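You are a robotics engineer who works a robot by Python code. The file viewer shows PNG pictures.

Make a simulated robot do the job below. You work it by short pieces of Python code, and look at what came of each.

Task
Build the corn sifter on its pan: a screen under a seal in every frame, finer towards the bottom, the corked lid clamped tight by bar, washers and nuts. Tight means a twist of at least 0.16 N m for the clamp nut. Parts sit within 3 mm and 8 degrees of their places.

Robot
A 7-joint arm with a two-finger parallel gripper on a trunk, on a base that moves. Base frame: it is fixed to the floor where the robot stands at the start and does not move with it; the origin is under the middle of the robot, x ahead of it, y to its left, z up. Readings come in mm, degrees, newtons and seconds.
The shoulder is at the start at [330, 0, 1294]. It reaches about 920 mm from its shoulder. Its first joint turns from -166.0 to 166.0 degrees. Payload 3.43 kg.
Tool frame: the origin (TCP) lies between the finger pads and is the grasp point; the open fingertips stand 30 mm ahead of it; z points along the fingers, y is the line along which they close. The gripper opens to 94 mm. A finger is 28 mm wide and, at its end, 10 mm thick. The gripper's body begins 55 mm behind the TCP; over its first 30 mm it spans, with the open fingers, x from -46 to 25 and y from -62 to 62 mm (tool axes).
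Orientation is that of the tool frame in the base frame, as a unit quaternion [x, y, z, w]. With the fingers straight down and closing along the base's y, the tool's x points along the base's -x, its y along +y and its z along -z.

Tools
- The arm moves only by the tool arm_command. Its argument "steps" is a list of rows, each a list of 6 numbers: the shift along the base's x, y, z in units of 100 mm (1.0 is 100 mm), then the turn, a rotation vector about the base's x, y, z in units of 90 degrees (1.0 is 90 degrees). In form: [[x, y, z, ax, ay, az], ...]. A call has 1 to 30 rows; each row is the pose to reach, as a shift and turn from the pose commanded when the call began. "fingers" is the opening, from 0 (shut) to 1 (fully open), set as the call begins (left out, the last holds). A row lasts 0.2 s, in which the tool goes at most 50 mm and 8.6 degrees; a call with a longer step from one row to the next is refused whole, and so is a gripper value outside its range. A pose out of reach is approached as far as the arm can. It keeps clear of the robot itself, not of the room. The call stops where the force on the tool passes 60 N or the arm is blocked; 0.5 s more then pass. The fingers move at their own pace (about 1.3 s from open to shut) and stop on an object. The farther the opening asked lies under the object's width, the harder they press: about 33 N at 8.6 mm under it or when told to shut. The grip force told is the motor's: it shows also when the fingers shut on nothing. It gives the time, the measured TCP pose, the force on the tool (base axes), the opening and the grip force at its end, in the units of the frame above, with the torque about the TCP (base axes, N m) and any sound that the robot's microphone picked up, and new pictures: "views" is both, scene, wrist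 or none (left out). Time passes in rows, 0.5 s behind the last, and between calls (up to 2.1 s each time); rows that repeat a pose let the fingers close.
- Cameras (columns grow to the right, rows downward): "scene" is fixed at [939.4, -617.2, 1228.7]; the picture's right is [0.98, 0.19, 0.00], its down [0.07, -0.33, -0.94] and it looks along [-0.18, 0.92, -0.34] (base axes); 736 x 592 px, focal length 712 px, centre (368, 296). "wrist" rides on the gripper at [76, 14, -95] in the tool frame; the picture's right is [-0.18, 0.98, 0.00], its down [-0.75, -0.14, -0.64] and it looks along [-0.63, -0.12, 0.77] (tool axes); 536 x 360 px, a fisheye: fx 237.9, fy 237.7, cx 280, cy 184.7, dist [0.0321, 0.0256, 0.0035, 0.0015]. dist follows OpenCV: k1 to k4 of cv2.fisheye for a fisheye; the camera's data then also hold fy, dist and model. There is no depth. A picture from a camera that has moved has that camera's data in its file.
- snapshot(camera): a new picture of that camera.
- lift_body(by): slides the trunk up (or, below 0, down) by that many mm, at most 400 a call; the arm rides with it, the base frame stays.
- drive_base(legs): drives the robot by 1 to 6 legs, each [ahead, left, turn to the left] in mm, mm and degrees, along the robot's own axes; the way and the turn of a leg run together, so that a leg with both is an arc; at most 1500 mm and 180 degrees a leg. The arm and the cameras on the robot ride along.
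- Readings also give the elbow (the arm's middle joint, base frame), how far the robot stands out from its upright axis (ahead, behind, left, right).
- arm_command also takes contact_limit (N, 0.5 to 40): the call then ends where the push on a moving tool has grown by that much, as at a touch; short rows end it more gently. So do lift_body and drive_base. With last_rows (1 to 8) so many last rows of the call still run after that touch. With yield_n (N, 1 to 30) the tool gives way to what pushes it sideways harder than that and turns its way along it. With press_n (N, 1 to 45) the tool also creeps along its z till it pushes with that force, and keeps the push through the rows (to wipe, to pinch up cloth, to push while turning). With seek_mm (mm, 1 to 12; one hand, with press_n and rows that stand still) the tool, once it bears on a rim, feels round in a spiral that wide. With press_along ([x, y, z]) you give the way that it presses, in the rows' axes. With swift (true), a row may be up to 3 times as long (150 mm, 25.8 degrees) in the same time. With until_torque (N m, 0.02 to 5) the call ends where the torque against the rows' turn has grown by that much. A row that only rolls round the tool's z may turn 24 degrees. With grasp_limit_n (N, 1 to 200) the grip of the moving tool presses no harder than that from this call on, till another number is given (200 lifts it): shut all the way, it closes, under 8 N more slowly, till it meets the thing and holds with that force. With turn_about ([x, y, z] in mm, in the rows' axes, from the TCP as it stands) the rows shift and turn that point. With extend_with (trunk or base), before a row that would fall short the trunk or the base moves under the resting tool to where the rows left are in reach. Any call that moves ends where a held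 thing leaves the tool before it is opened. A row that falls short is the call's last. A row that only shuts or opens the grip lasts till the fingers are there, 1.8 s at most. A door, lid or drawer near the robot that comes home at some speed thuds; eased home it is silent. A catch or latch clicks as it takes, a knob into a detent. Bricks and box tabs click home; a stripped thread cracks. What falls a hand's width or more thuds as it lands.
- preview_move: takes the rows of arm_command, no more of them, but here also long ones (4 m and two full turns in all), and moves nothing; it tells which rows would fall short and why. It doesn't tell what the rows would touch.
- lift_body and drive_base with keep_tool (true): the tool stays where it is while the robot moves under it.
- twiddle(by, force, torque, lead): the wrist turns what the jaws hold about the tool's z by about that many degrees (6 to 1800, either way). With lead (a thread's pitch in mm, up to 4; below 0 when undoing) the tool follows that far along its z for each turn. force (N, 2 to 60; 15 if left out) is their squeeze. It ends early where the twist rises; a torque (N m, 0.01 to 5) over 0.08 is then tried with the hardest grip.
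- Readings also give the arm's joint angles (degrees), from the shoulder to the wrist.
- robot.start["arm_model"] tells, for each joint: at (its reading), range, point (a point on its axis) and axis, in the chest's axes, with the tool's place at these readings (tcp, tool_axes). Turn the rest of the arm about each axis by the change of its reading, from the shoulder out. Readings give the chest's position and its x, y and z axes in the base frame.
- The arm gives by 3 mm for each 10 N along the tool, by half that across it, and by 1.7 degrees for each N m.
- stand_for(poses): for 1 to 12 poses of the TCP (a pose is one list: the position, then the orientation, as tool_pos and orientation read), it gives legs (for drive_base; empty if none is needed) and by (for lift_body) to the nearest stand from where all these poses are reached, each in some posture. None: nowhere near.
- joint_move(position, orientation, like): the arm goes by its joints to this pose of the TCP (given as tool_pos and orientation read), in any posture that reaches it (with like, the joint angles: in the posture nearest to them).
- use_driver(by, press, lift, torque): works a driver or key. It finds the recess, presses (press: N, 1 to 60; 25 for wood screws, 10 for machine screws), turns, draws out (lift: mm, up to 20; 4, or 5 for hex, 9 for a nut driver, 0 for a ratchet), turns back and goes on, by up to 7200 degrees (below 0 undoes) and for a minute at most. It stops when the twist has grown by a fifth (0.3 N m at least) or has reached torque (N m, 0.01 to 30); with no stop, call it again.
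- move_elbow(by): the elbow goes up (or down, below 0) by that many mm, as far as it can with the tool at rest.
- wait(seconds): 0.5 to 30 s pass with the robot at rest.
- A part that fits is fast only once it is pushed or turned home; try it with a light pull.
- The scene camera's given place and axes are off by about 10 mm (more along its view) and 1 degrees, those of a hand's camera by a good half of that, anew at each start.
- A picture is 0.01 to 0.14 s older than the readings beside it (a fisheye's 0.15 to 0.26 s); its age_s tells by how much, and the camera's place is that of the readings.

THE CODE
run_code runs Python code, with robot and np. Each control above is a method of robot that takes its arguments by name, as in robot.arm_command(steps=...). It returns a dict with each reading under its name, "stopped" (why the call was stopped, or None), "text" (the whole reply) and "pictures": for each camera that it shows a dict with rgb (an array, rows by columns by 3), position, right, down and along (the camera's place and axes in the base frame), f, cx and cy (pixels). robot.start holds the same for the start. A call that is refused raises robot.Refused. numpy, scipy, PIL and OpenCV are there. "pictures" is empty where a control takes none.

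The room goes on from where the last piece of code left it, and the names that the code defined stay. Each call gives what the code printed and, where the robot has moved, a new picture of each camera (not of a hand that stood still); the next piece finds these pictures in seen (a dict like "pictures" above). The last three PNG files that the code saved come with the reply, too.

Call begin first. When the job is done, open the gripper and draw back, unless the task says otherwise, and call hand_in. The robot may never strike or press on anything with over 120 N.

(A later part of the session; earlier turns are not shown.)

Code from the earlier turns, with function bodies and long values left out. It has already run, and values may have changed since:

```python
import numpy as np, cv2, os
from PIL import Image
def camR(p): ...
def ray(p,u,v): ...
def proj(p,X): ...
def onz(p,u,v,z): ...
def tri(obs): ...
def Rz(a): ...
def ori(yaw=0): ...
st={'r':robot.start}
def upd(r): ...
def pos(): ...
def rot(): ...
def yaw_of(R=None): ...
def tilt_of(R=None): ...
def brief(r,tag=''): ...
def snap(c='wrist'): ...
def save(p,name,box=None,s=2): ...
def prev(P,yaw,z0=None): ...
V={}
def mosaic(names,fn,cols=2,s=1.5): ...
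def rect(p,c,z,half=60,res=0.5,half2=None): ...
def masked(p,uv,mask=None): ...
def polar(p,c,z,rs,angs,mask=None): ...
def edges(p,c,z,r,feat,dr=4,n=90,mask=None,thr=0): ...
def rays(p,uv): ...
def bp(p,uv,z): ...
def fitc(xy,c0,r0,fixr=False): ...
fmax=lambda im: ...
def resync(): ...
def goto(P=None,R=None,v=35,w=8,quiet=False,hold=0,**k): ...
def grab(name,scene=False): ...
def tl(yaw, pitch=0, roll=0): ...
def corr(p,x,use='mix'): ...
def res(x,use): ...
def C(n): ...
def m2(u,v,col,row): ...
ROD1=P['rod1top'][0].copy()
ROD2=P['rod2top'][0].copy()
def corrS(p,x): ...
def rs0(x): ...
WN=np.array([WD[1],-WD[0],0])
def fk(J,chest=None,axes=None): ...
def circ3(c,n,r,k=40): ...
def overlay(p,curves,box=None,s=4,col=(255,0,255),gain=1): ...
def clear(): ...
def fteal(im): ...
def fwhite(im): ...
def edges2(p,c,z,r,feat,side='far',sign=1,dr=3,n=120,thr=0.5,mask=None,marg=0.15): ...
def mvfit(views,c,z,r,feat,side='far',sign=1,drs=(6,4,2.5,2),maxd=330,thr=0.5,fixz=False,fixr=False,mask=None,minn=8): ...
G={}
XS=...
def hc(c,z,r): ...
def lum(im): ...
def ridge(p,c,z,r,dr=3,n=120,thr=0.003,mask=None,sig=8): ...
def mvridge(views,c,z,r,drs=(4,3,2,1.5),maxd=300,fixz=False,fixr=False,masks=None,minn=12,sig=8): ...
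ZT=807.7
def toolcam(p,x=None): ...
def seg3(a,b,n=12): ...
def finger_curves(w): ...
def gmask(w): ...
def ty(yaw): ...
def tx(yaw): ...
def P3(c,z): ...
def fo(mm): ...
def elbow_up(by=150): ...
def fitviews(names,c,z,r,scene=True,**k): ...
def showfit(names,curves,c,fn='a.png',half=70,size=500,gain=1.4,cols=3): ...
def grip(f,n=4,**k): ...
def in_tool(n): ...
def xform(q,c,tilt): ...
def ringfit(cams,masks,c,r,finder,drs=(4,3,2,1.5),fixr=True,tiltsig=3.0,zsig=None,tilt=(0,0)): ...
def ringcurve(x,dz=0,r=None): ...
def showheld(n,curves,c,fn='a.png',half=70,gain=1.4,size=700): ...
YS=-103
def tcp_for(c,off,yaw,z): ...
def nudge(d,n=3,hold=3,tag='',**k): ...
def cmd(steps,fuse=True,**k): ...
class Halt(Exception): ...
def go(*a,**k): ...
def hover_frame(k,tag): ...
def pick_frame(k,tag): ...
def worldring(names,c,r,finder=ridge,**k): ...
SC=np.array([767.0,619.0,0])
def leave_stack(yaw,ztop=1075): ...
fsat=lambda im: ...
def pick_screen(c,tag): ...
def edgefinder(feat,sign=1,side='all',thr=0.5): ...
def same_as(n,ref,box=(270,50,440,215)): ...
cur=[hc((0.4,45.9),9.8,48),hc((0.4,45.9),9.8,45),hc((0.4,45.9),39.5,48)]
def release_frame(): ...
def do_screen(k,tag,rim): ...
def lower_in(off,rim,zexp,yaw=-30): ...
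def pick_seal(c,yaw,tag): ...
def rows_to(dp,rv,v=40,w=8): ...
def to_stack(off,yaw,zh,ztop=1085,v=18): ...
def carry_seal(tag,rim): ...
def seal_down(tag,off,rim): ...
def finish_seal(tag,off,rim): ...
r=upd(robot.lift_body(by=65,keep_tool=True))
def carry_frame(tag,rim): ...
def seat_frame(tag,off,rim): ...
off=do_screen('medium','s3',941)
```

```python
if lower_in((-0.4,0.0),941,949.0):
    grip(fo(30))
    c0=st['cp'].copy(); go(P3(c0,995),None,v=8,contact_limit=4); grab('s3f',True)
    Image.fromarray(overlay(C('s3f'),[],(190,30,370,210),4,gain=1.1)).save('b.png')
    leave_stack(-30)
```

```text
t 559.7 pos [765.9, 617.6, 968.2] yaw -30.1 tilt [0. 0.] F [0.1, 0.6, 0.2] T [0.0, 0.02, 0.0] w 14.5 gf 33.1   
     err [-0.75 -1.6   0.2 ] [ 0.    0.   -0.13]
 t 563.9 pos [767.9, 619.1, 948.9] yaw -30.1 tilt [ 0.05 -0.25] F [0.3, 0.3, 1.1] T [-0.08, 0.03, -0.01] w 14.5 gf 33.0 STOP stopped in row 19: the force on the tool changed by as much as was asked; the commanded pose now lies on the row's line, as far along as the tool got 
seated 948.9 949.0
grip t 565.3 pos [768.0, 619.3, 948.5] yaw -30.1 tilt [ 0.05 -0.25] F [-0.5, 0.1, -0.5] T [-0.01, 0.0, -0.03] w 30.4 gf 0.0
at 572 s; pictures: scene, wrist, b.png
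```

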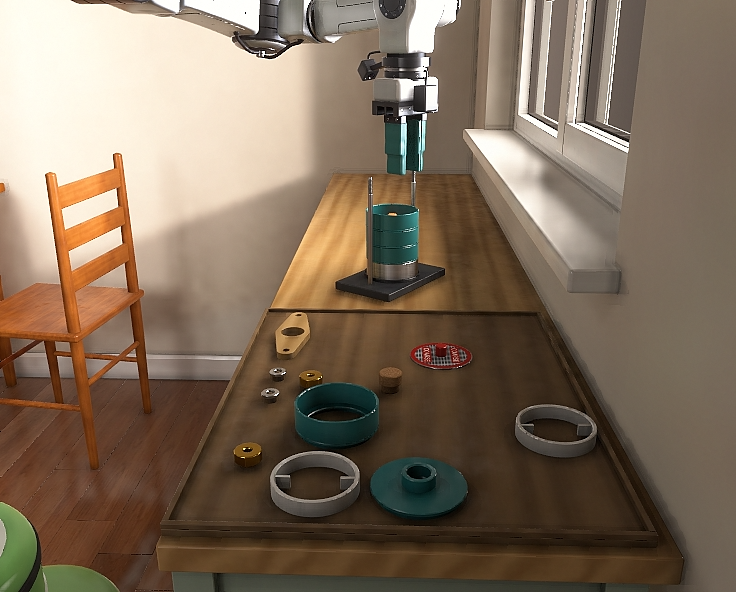

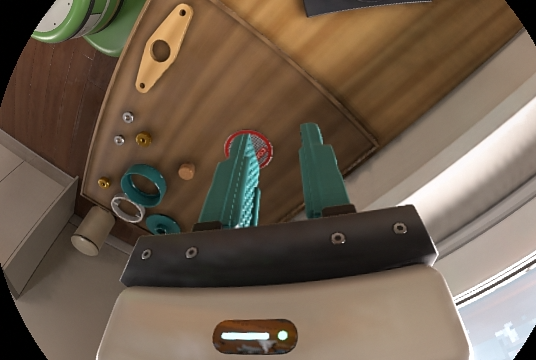

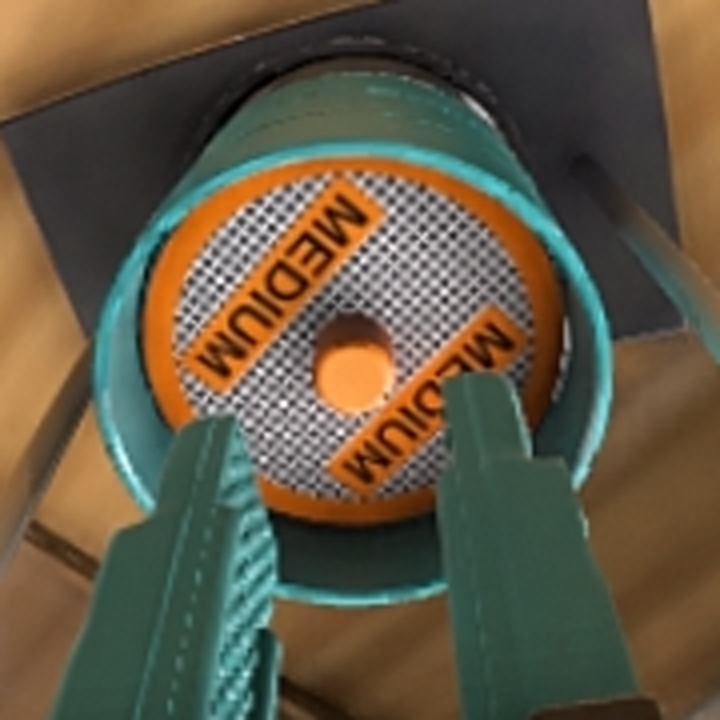

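```python
def pick_seal(c,yaw,tag,up=False):
    go(P3(c,1000),yaw,fingers=fo(38))
    if up: elbow_up(100)
    go(P3(c,915),yaw,v=20); cl=clear(); print(cl)
    if cl[0]['rod']<90 or cl[0]['wall']<25: raise Halt('clearance')
    go(P3(c,868),yaw,v=10); grab(tag+'a',True); cl=clear(); print(cl)
    if cl[0]['rod']<55: raise Halt('clearance')
    x=mvfit([C(tag+'a')],c,825,44,fwhite,side='far',fixz=True,fixr=True,mask=gmask(38)); print(x,c)
    if np.linalg.norm(x[0][:2]-c[:2])>2.5: raise Halt('seal place')
    go(P3(c,842),yaw,v=3,contact_limit=4)
    r=grip(fo(58),n=6)
    go(P3(c,850),yaw,v=2); r=go(P3(c,900),yaw,v=5,fingers=fo(60),contact_limit=8); brief(r)
    if not 54<r['grip_width']<58: raise Halt('grip')
def carry_seal(tag,rim):
    K=dict(v=5,w=1.5,contact_limit=8)
    go((810,400,1065),-30,**K); brief(st['r'])
    off=(0.2,0.1)
    go(tcp_for(SC,off,-30,1065),-30,**K)
    grab(tag+'d',True); m=gmask(st['r']['grip_width'])
    print(mvfit([in_tool(tag+'d')],(0,0),17,44,fwhite,side='far',fixz=True,fixr=True,mask=m), mvfit([in_tool(tag+'d')],(0,0),17,39,fwhite,side='near',sign=-1,fixz=True,mask=m,drs=(2,1.5)))
    seal_down(tag,off,rim)
    return off
pick_seal(G['sA'],8.3,'e3')
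off=carry_seal('e3',941)
```

```text
code24:6: RuntimeWarning: invalid value encountered in sqrt
  out['wall']=1110-max(WN@tip+30*np.sqrt(1-(WN@aa[5])**2),WN@pp[3]+60,WN@(pp[4]-aa[5]*40)+35)
Traceback (most recent call last):
  File "code66", line 24, in <module>
    pick_seal(G['sA'],8.3,'e3')
    ~~~~~~~~~^^^^^^^^^^^^^^^^^^
  File "code66", line 5, in pick_seal
    go(P3(c,915),yaw,v=20); cl=clear(); print(cl)
                               ~~~~~^^
  File "code24", line 9, in clear
    return {k:int(v) for k,v in out.items()},st['r']['elbow'],st['r']['joint angles']
              ~~~^^^
ValueError: cannot convert float NaN to integer
at 578 s; pictures: scene, wrist
```

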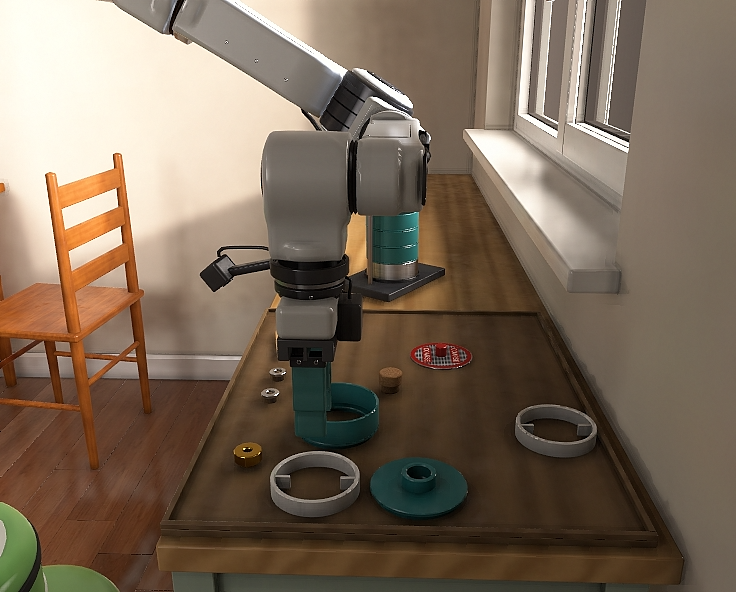

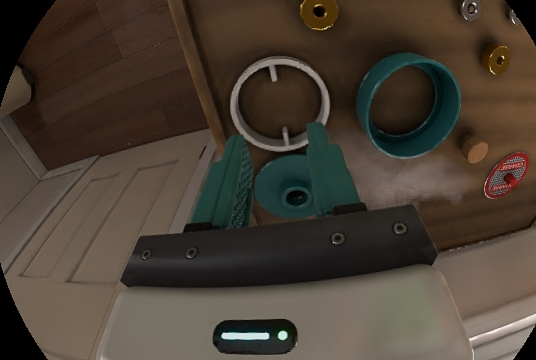

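```python
def clear():
    pp,aa=fk(st['r']['joint angles']); w=pp[5]; tip=w-aa[5]*103
    seg=lambda a,b:[a+(b-a)*t for t in np.linspace(0,1,20)]
    out={}
    out['wall']=1110-max(WN@tip+30*np.sqrt(max(0,1-(WN@aa[5])**2)),WN@pp[3]+60,WN@(pp[4]-aa[5]*40)+35)
    body=seg(pp[1],pp[3])+seg(pp[3],pp[4])+seg(pp[4],w-aa[5]*75)+seg(w,tip)
    out['rod']=min(np.linalg.norm(b-r) for b in body for r in (ROD1,ROD2))-45
    return {k:int(v) for k,v in out.items()},st['r']['elbow'],st['r']['joint angles']
pick_seal(G['sA'],8.3,'e3')
off=carry_seal('e3',941)
```

```text
({'wall': 190, 'rod': 268}, [782.4, 275.9, 1137.3], [12.3, 58.9, 92.5, 94.6, -58.9, -90.3, -90.9])
({'wall': 201, 'rod': 260}, [767.3, 275.9, 1118.6], [12.2, 55.1, 94.6, 89.9, -55.1, -86.2, -88.3])
(array([792.18, -51.  , 825.  ,  44.  ]), 0.13, 1) [792.77 -51.25 824.93  44.1 ]
grip t 587.9 pos [792.9, -51.8, 842.5] yaw 8.3 tilt [-0.12  0.11] F [-0.3, 0.0, 0.3] T [-0.01, -0.02, 0.0] w 55.7 gf 0.1   
 t 591.6 pos [793.6, -52.0, 901.2] yaw 8.3 tilt [-0.11 -0.01] F [0.4, -0.1, -0.6] T [0.02, 0.0, 0.02] w 56.0 gf 0.0   
 t 612.7 pos [809.8, 400.9, 1065.2] yaw -29.7 tilt [-0.12 -0.44] F [0.2, -0.6, -0.5] T [-0.01, -0.02, 0.0] w 56.0 gf 0.1   
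(array([ 0.03, -0.33, 17.  , 44.  ]), 0.14, 1) (array([ 0.54,  0.01, 17.  , 39.13]), 0.15, 1)
 t 628.7 pos [768.0, 619.7, 980.5] yaw -30.1 tilt [-0.11  0.03] F [-0.5, 0.2, -0.7] T [-0.02, -0.04, -0.02] w 56.0 gf 0.1
at 629 s; pictures: scene, wrist, a.png
```

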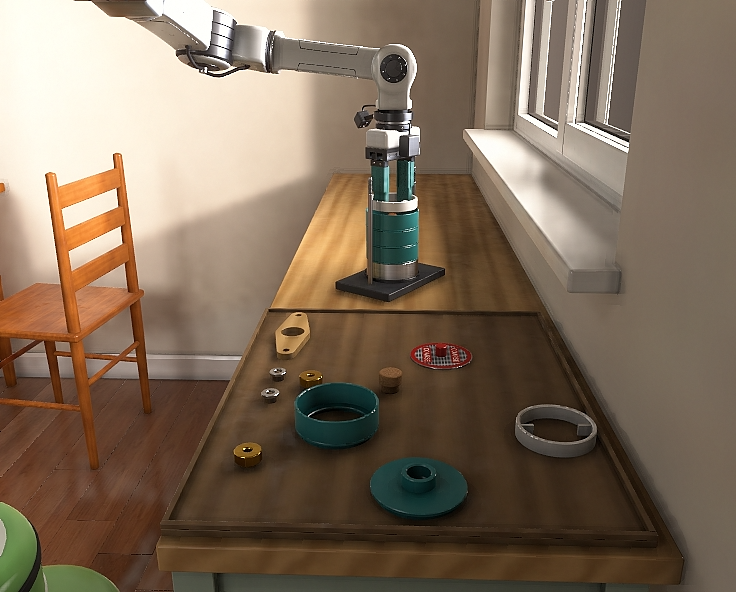

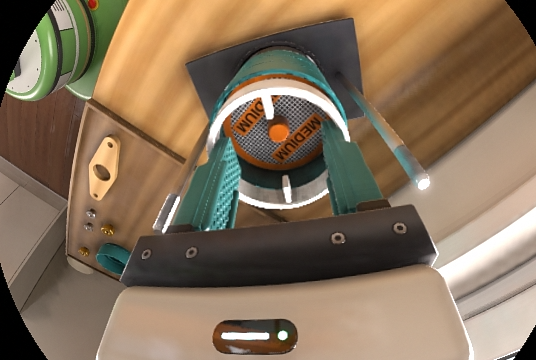

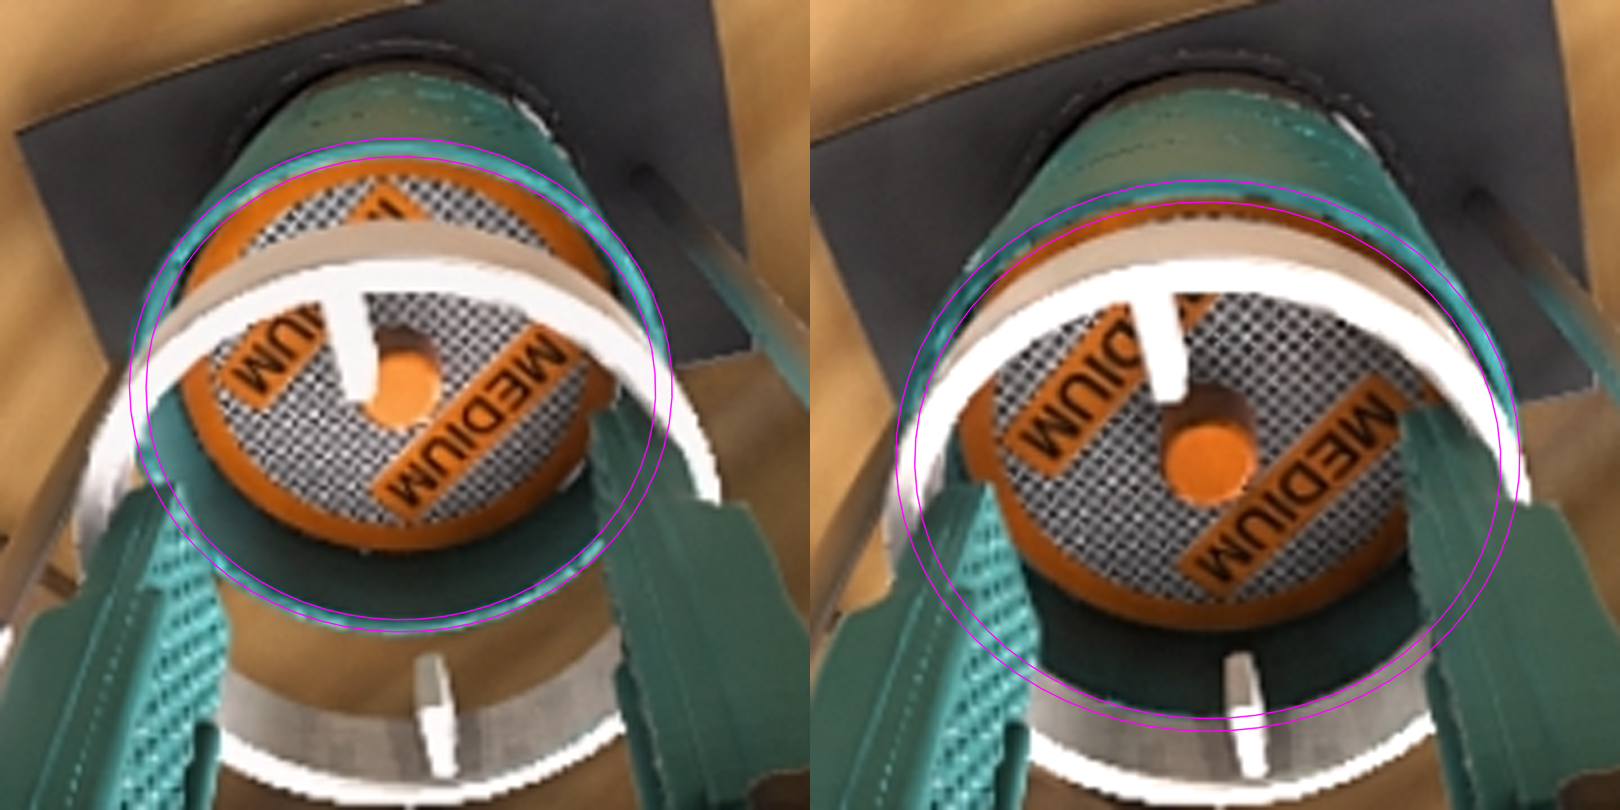

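```python
finish_seal('e3',(0.2,0.0),941)
leave_stack(-82)
gp=P3(G['fB'],0)-45.8*ty(-82)
go(P3(gp,980),-82,fingers=fo(22)); go(P3(gp,892),-82,v=20); print(clear())
grab('f4a',True); print(fitviews(['f4a'],G['fB'],843.5,46.4,scene=False,fixz=True,fixr=True),G['fB'])
go(P3(gp,879),-82,v=10); go(P3(gp,853),-82,v=4,contact_limit=4)
r=grip(0)
if not 2.5<r['grip_width']<7: raise Halt('grip')
go(P3(gp,860),-82,v=3); go(P3(gp,930),-82,v=15)
go((830,420,1000),-82)
off=carry_frame('f4',941)
```

```text
t 632.7 pos [767.3, 619.5, 968.1] yaw -30.1 tilt [-0.11  0.03] F [0.0, 0.4, -0.1] T [-0.02, 0.0, 0.0] w 56.0 gf 0.3   
     err [0.13 0.6  0.1 ] [ 0.03  0.11 -0.13]
 t 636.6 pos [767.2, 619.1, 951.5] yaw -30.1 tilt [-0.08  0.14] F [0.1, -0.3, 1.4] T [0.0, -0.01, -0.02] w 56.0 gf 0.0 STOP stopped in row 17: the force on the tool changed by as much as was asked; the commanded pose now lies on the row's line, as far along as the tool got 
seated 951.5 951.1
press t 637.8 pos [767.7, 617.5, 951.0] yaw -30.0 tilt [-0.08  0.14] F [-0.2, 0.0, 6.0] T [0.04, 0.07, 0.03] w 56.0 gf 0.1   
relax t 639.1 pos [767.7, 617.6, 951.0] yaw -30.0 tilt [-0.08  0.14] F [0.1, -1.0, 1.2] T [-0.01, -0.03, -0.02] w 56.0 gf 0.0   
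grip t 640.7 pos [767.3, 618.6, 952.4] yaw -30.0 tilt [-0.11  0.03] F [0.1, -0.2, -0.2] T [0.0, -0.02, 0.0] w 40.2 gf 0.1   
({'wall': 222, 'rod': 157}, [735.7, 392.2, 1123.5], [-10.2, 56.9, 106.6, 112.9, -53.4, -89.3, -1.2])
(array([786.94,  67.59, 843.5 ,  46.4 ]), 0.3, 1) [787.66  67.78 843.32  46.  ]
grip t 658.0 pos [741.3, 61.8, 854.1] yaw -82.1 tilt [ 0.01 -0.16] F [-0.4, 0.5, 0.5] T [-0.01, -0.01, 0.02] w 3.8 gf 33.1   
[ 1.33 46.35  9.9   0.07 -0.05 46.4 ] 0.19 [70, 60]
 t 672.6 pos [722.0, 628.3, 1014.2] yaw -103.1 tilt [-0.16  0.02] F [0.0, -0.8, -1.4] T [0.05, 0.08, -0.03] w 3.8 gf 33.6   
(array([-0.19, -0.64, -0.8 ]), array([ 0.02,  0.16, -0.07])) ({'wall': 277, 'rod': 178}, [394.5, 597.4, 1239.0], [-82.5, 74.8, 93.0, 96.8, -74.5, -89.0, 113.1])
 t 675.0 pos [722.4, 628.7, 993.0] yaw -103.1 tilt [-0.23  0.11] F [-0.2, -0.3, -1.0] T [0.01, 0.04, 0.0] w 3.8 gf 33.1
at 675 s; pictures: scene, wrist, b.png, a.png
```

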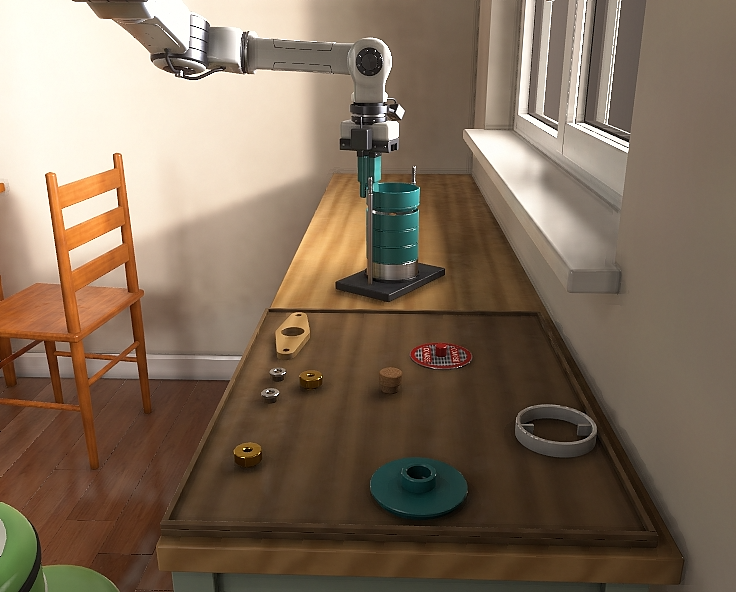

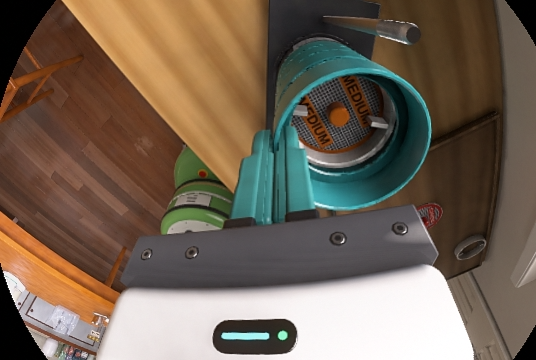

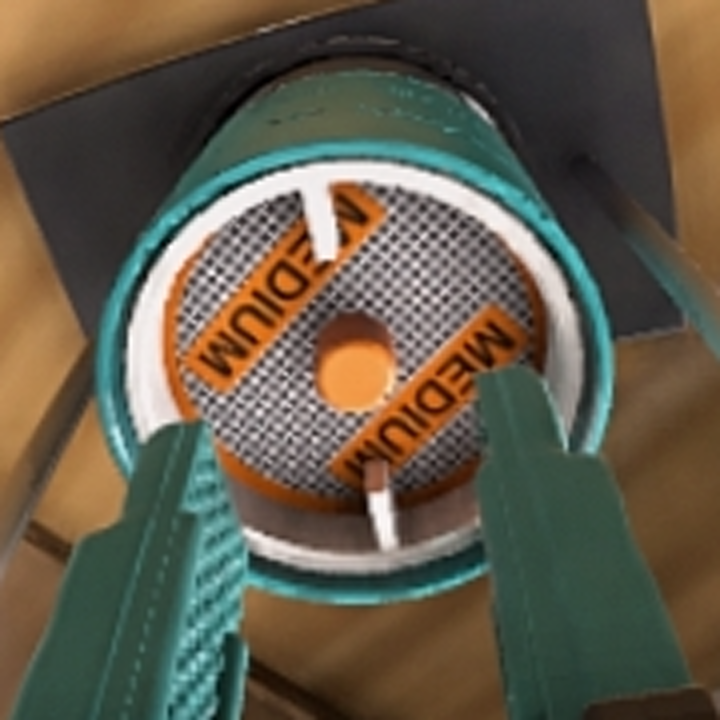

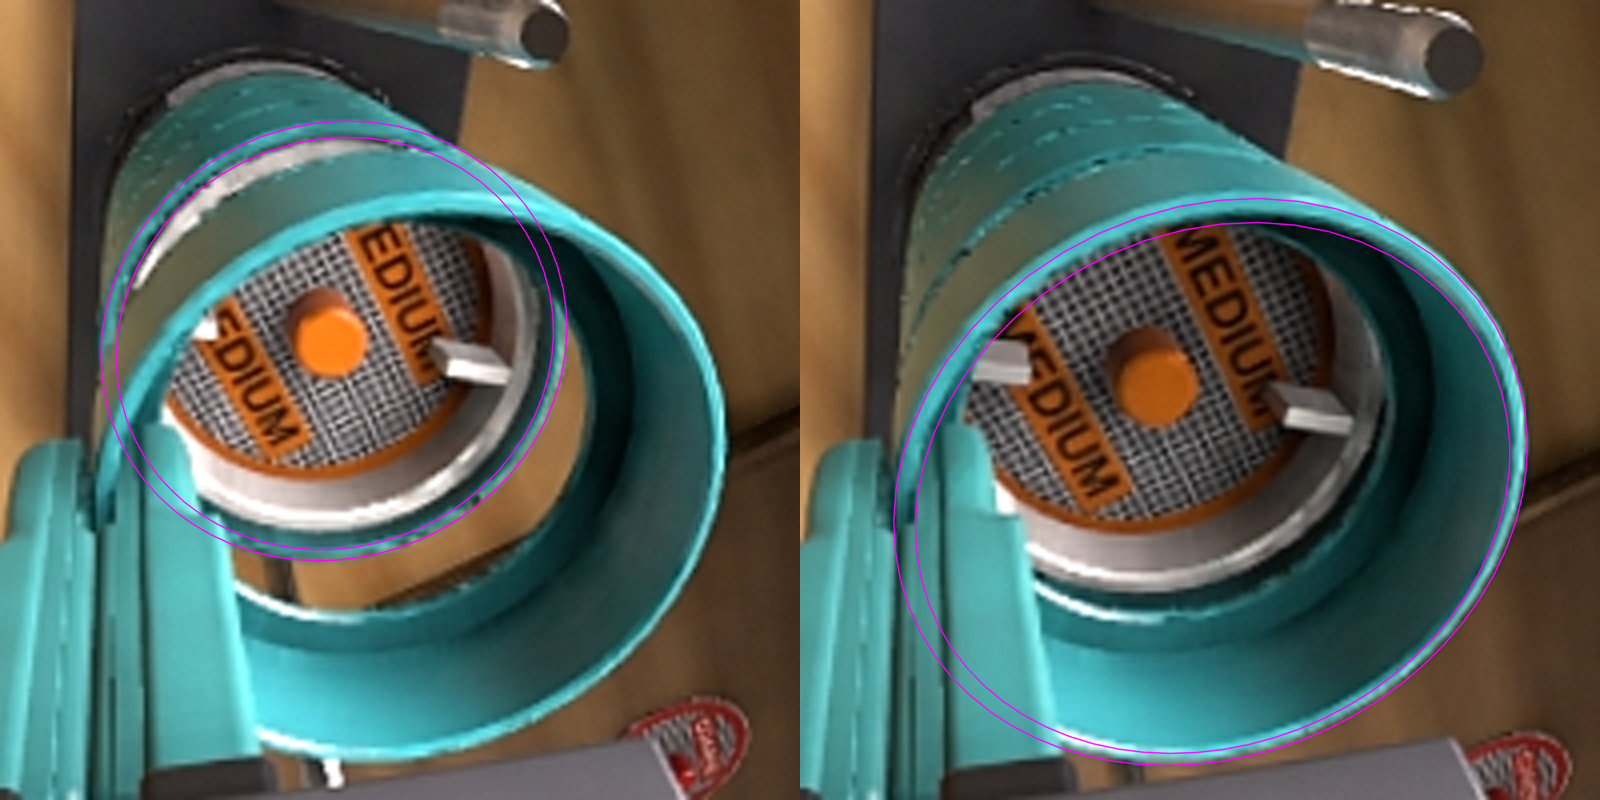

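```python
off=(1.3,46.0)
go(tcp_for(SC,off,YS,990),YS,v=1)
seat_frame('f4',off,941)
leave_stack(-30)
off=do_screen('coarse','s4',971)
```

```text
t 679.4 pos [722.0, 629.2, 981.6] yaw -103.1 tilt [ 0.07 -0.09] F [-0.6, 0.5, -1.0] T [0.02, 0.04, -0.01] w 3.8 gf 33.0 STOP stopped in row 16: the force on the tool changed by as much as was asked; the commanded pose now lies on the row's line, as far along as the tool got 
press t 680.6 pos [722.2, 628.7, 981.4] yaw -103.1 tilt [ 0.14 -0.18] F [-1.6, -0.6, 3.7] T [-0.03, 0.03, 0.01] w 3.8 gf 32.8   
relax t 682.4 pos [721.9, 628.7, 981.5] yaw -103.1 tilt [ 0.07 -0.09] F [-1.2, 0.1, 1.3] T [-0.02, 0.05, -0.02] w 3.8 gf 32.6   
grip t 683.8 pos [722.1, 628.8, 981.1] yaw -103.1 tilt [ 0.07 -0.09] F [-0.3, -0.1, -0.3] T [0.01, -0.02, 0.04] w 18.8 gf 0.1   
({'wall': 91, 'rod': 136}, [693.1, 517.2, 1216.3], [-31.2, 73.6, 113.2, 93.3, -70.9, -69.1, -14.3])
(array([888.21, 288.14, 810.76,  44.47]), 0.22, 1) [887.8  288.28]
({'wall': 87, 'rod': 173}, [736.6, 493.1, 1257.7], [-22.1, 82.1, 128.6, 88.3, -81.1, -51.7, -17.4])
grip t 702.4 pos [887.7, 287.6, 841.3] yaw -29.8 tilt [0.03 0.11] F [0.1, 0.1, 0.0] T [0.01, 0.01, 0.0] w 14.5 gf 32.6   
in hand (array([ 0.02, -0.51, 32.  , 44.62]), 0.22, 1)
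 t 710.8 pos [826.4, 302.5, 1086.4] yaw -30.2 tilt [0.03 0.11] F [-0.9, 0.3, -1.0] T [0.0, -0.03, -0.05] w 14.5 gf 33.2 STOP stopped in row 4: the arm was blocked (arm near the robot's body); the commanded pose is now the measured one 
Traceback (most recent call last):
  File "code69", line 6, in <module>
    off=do_screen('coarse','s4',971)
  File "code56", line 15, in do_screen
    to_stack(off,-30,rim+69); grab(tag+'c',True)
    ~~~~~~~~^^^^^^^^^^^^^^^^
  File "code59", line 17, in to_stack
    go(tcp_for(SC,off,yaw,ztop),yaw,v=v)
    ~~^^^^^^^^^^^^^^^^^^^^^^^^^^^^^^^^^^
  File "code39", line 20, in go
    if r['stopped'] or 'short' in r['text']: brief(r); raise Halt(r['text'])
                                                       ^^^^^^^^^^^^^^^^^^^^^
Halt: time: 710.8
tool_pos: [826.4, 302.5, 1086.4]
orientation: [0.26, 0.965, 0.001, 0.0]
force: [-0.9, 0.3, -1.0]
ft_torque: [0.0, -0.03, -0.05]
grip_width: 14.5
grip_force: 33.2
joint angles: [-42.2, 94.1, 96.7, 118.6, -90.3, -82.3, -20.9]
elbow: [646.4, 572.9, 1334.6]
joints allow a turn about the tool's z of: [190.0, -150.0]
trunk travel left (down, up): [-510.0, 100.0]
robot x, y, heading: [160.7, 108.3, 24.8]
stands out: [788.0, 450.0, 310.0, 335.0]
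chest position: [465.4, 245.0, 1312.8]
chest axes: [[0.9067, 0.4218, -0.0002], [-0.4218, 0.9067, -0.0002], [0.0, 0.0003, 1.0]]
stops so far: 3
stopped in row 4: the arm was blocked (arm near the robot's body); the commanded pose is now the measured one
at 711 s; pictures: scene, wrist, b.png
```

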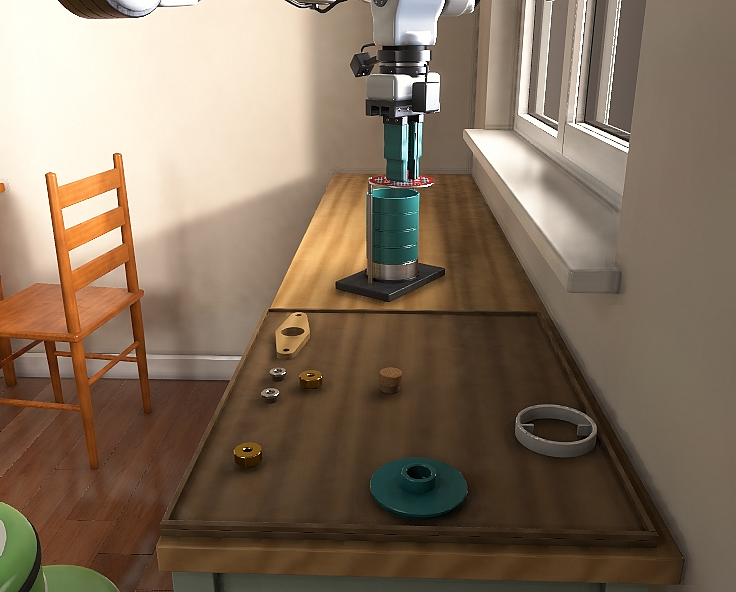

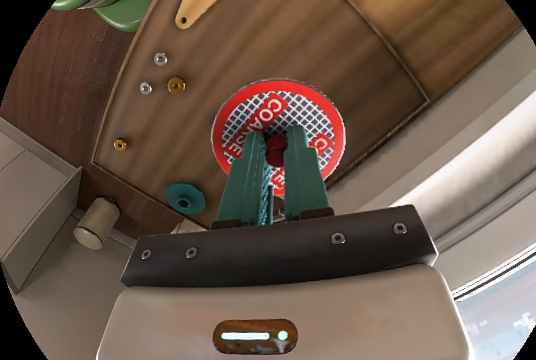

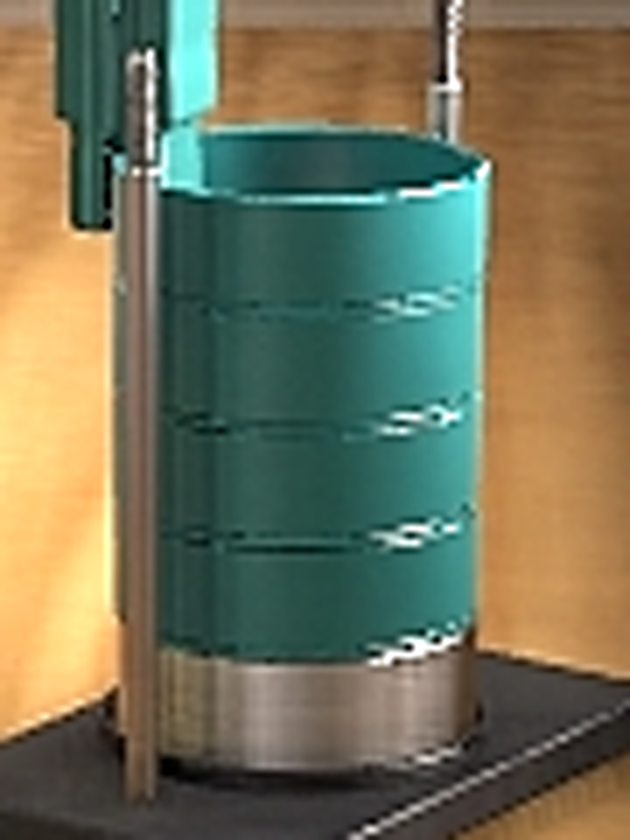

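```python
print(robot.preview_move(steps=[[*((np.r_[SC[:2],1065]-st['cp'])/100),0,0,0]])['text'])
off=(-0.2,0.1); rim=971; tag='s4'
go((815,370,1070),-30,v=5,contact_limit=8); print(st['r']['joint angles'])
go(tcp_for(SC,off,-30,1070),-30,v=5,contact_limit=8); print(st['r']['joint angles'])
go(tcp_for(SC,off,-30,rim+69),-30,v=5,contact_limit=4); grab(tag+'c',True)
go(tcp_for(SC,off,-30,rim+41),-30,v=5,contact_limit=4); grab(tag+'d',True); brief(st['r'])
cur=[hc(SC,rim,48),hc(SC,rim,45)]
mosaic([overlay(C(n),cur,(190,30,370,210),4.5,gain=1.1) for n in (tag+'c',tag+'d')],'a.png',2,1)
```

```text
every row is in reach
 t 712.4 pos [824.5, 311.0, 1082.9] yaw -30.4 tilt [-0.08  0.14] F [-0.1, 0.2, 0.1] T [-0.01, -0.01, 0.06] w 14.5 gf 32.9 STOP stopped in row 4: the arm was blocked (arm near the robot's body); the commanded pose is now the measured one 
Traceback (most recent call last):
  File "code70", line 4, in <module>
    go((815,370,1070),-30,v=5,contact_limit=8); print(st['r']['joint angles'])
    ~~^^^^^^^^^^^^^^^^^^^^^^^^^^^^^^^^^^^^^^^^
  File "code39", line 20, in go
    if r['stopped'] or 'short' in r['text']: brief(r); raise Halt(r['text'])
                                                       ^^^^^^^^^^^^^^^^^^^^^
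Halt: time: 712.4
tool_pos: [824.5, 311.0, 1082.9]
orientation: [0.262, 0.965, 0.001, -0.001]
force: [-0.1, 0.2, 0.1]
ft_torque: [-0.01, -0.01, 0.06]
grip_width: 14.5
grip_force: 32.9
joint angles: [-44.3, 90.3, 92.1, 118.7, -89.2, -88.2, -19.3]
elbow: [632.4, 577.1, 1301.4]
joints allow a turn about the tool's z of: [90.0, -150.0]
trunk travel left (down, up): [-495.0, 115.0]
robot x, y, heading: [160.7, 108.3, 24.8]
stands out: [790.0, 450.0, 310.0, 335.0]
chest position: [467.2, 246.0, 1299.3]
chest axes: [[0.9067, 0.4217, -0.0002], [-0.4217, 0.9067, -0.0001], [0.0001, 0.0002, 1.0]]
stops so far: 4
stopped in row 4: the arm was blocked (arm near the robot's body); the commanded pose is now the measured one
at 712 s; pictures: scene, wrist
```

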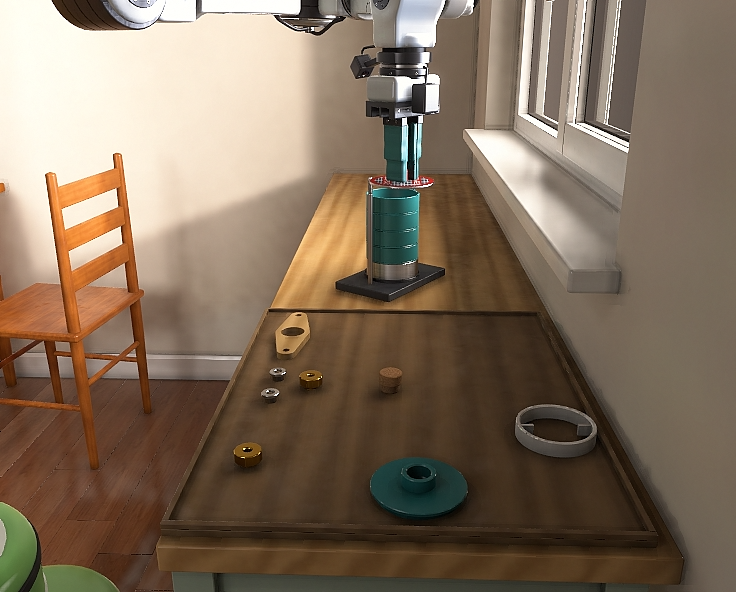

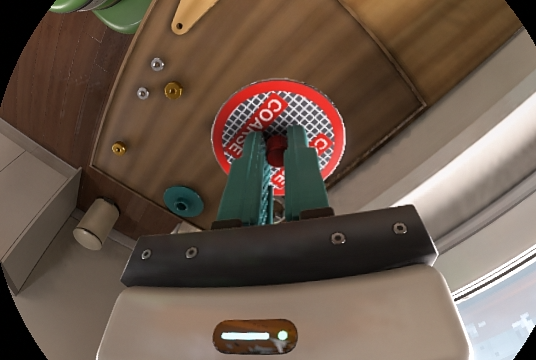

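```python
r=upd(robot.move_elbow(by=-80)); brief(r); print(r['joint angles'],r['elbow'],r['chest position'])
r=upd(robot.lift_body(by=50,keep_tool=True)); resync(); brief(r); print(r['joint angles'],r['elbow'],r['chest position'])
```

```text
t 713.4 pos [824.6, 310.8, 1083.2] yaw -30.3 tilt [0.03 0.11] F [-0.1, -0.5, -0.5] T [0.04, 0.01, 0.0] w 14.5 gf 33.0   
[-44.0, 78.7, 83.6, 118.8, -83.0, -101.1, -18.3] [630.1, 572.6, 1229.0] [467.3, 246.0, 1299.0]
 t 714.8 pos [824.3, 310.5, 1083.1] yaw -30.3 tilt [0.03 0.11] F [-0.3, 0.1, -0.3] T [0.02, 0.0, 0.0] w 14.5 gf 33.6   
[-45.1, 74.9, 88.9, 118.2, -77.0, -98.2, -16.8] [619.4, 567.4, 1248.8] [466.4, 245.7, 1345.7]
at 715 s; pictures: scene, wrist
```

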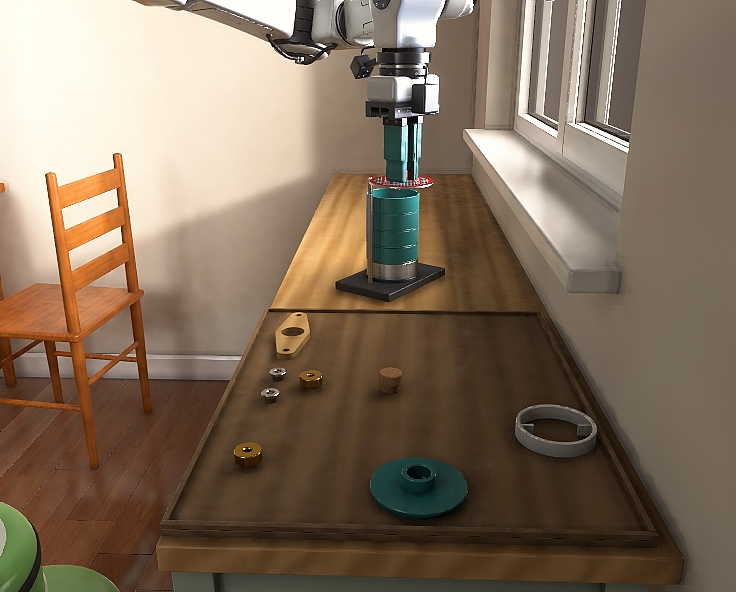

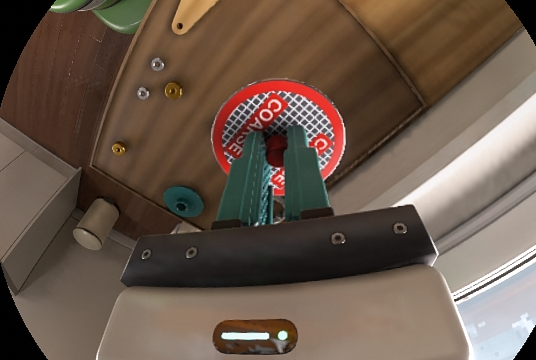

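```python
go((815,370,1070),-30,v=10); print(st['r']['joint angles'])
go(tcp_for(SC,off,-30,1070),-30,v=15); print(st['r']['joint angles'])
go(tcp_for(SC,off,-30,rim+69),-30,v=5,contact_limit=4); grab(tag+'c',True)
go(tcp_for(SC,off,-30,rim+41),-30,v=5,contact_limit=4); grab(tag+'d',True); brief(st['r'])
cur=[hc(SC,rim,48),hc(SC,rim,45)]
mosaic([overlay(C(n),cur,(190,30,370,210),4.5,gain=1.1) for n in (tag+'c',tag+'d')],'a.png',2,1)
```

```text
[-54.2, 75.0, 90.9, 116.6, -76.1, -96.0, -6.6]
[-75.3, 79.1, 90.0, 93.8, -79.1, -90.7, 36.3]
 t 725.0 pos [766.6, 620.7, 1011.7] yaw -29.8 tilt [-0.11  0.03] F [0.5, -0.7, -0.3] T [-0.01, -0.02, -0.02] w 14.5 gf 32.8
at 725 s; pictures: scene, wrist, a.png
```

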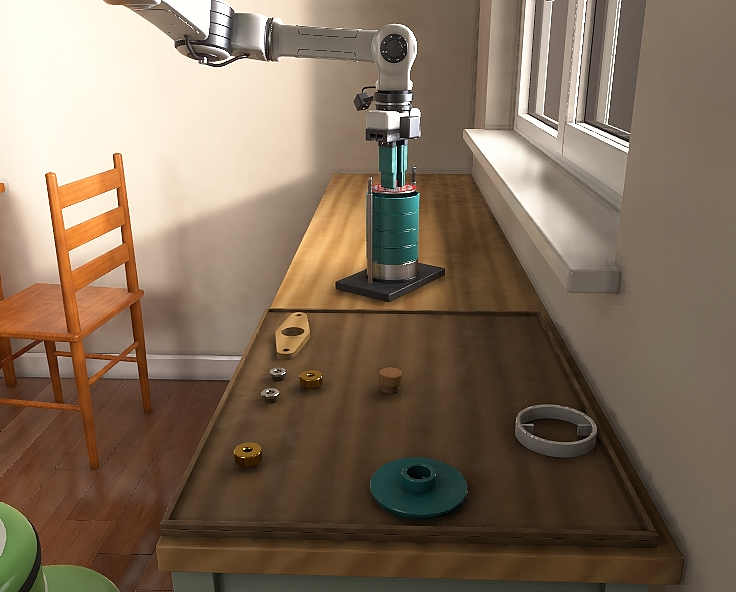

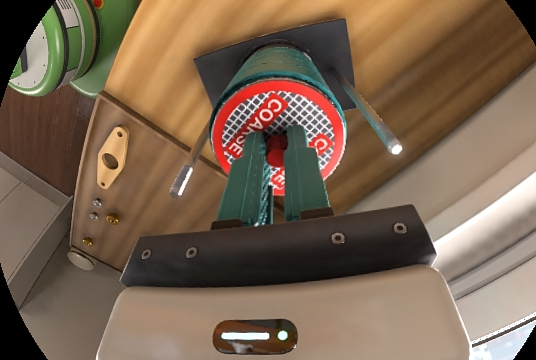

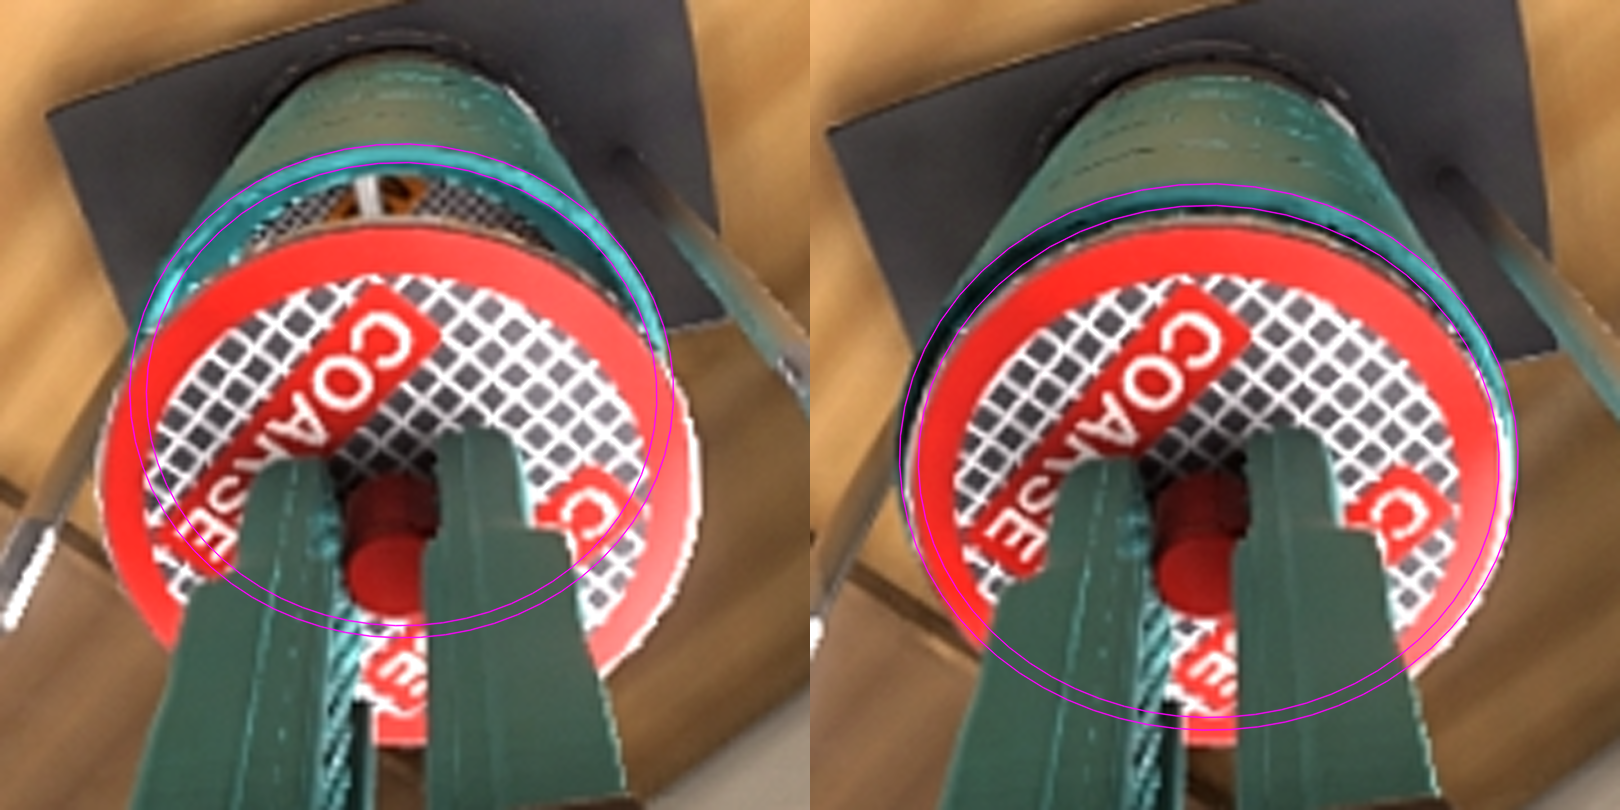

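```python
if lower_in((-0.2,0.2),971,978.8):
    grip(fo(30))
    c0=st['cp'].copy(); go(P3(c0,1025),None,v=8,contact_limit=4); grab('s4f',True)
    Image.fromarray(overlay(C('s4f'),[],(190,30,370,210),4,gain=1.1)).save('b.png')
    leave_stack(-82); print(clear(),st['r']['chest position'])
```

```text
t 729.2 pos [767.7, 619.6, 998.5] yaw -29.8 tilt [-0.11  0.03] F [0.7, 0.4, -1.8] T [-0.01, 0.01, 0.0] w 14.5 gf 33.1   
     err [0.97 0.67 0.5 ] [0.03 0.11 0.23]
 t 733.5 pos [766.7, 619.0, 978.4] yaw -30.3 tilt [-0.11  0.03] F [-0.1, -0.1, 0.5] T [0.01, 0.05, 0.04] w 14.5 gf 32.8 STOP stopped in row 19: the force on the tool changed by as much as was asked; the commanded pose now lies on the row's line, as far along as the tool got 
seated 978.4 978.8
grip t 735.0 pos [766.8, 619.2, 978.0] yaw -30.3 tilt [-0.11  0.03] F [0.9, 0.7, 0.0] T [0.0, -0.02, -0.02] w 30.6 gf 0.0   
({'wall': 156, 'rod': 222}, [541.5, 603.4, 1277.6], [-59.1, 78.6, 92.5, 113.1, -78.5, -92.2, 52.9]) [466.5, 246.6, 1350.1]
at 742 s; pictures: scene, wrist, b.png
```

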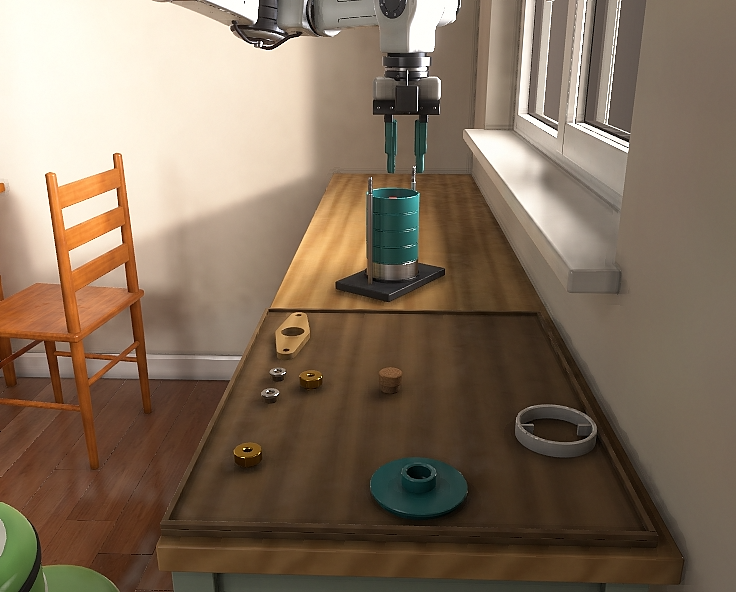

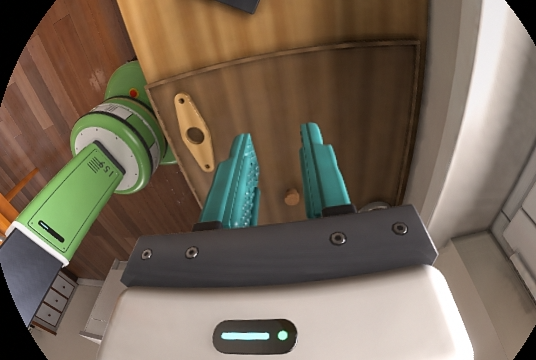

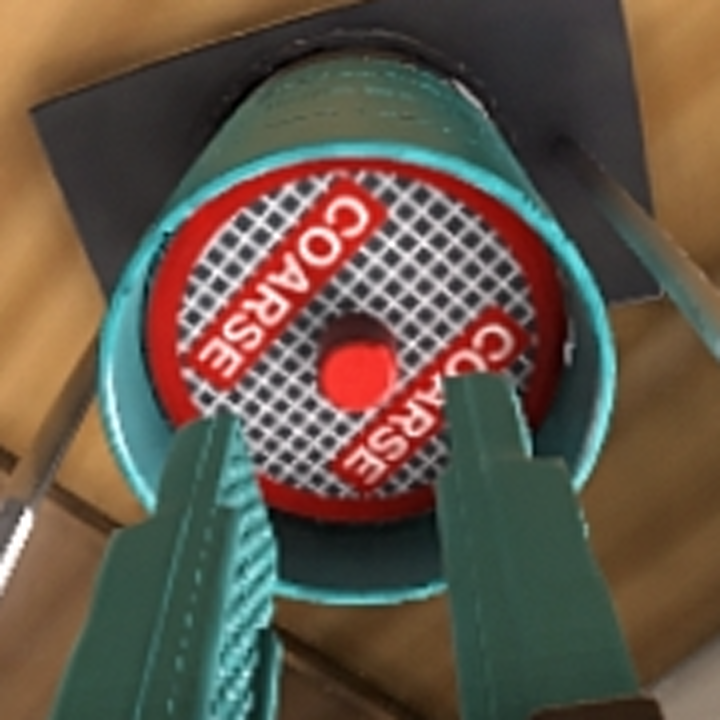

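```python
cB=G['sB'][:2]; RT=tl(8.3,-15)
zt=RT.apply([0,0,1]); print(zt)
def tcp_tip(tip): return np.array(tip)-30*zt
tip=P3(cB,ZT+8.5)-17*WN
go((880,150,980),RT,fingers=fo(10)); print(clear())
go(tcp_tip(tip)+[0,0,60]-WN*30,RT,v=20); print(clear())
go(tcp_tip(tip)+[0,0,22],RT,v=8); print(clear())
grab('e4p',True)
print(mvfit([C('e4p')],cB,825,44,fwhite,side='far',fixz=True,fixr=True,mask=gmask(10)),cB)
im=rect(C('e4p'),cB,825,55,0.2)[0].copy(); cv2.circle(im,(275,275),220,(255,0,255),1); cv2.line(im,(275,275),(int(275-200*WN[0]),int(275+200*WN[1])),(255,0,255),1)
Image.fromarray(np.clip(im*1.3,0,255).astype(np.uint8)).save('a.png')
```

```text
[ 0.26  0.04 -0.97]
({'wall': 167, 'rod': 125}, [682.2, 436.4, 1110.5], [-23.5, 50.0, 86.3, 113.8, -39.5, -101.3, -63.1])
({'wall': 80, 'rod': 187}, [732.6, 352.1, 1115.6], [-4.1, 49.6, 78.5, 84.1, -36.0, -86.6, -57.1])
({'wall': 52, 'rod': 203}, [736.6, 334.8, 1108.6], [-0.3, 48.8, 76.1, 72.7, -35.2, -79.1, -52.3])
(array([1034.13,   97.27,  825.  ,   44.  ]), 0.24, 1) [1032.88   96.23]
at 750 s; pictures: scene, wrist, a.png
```

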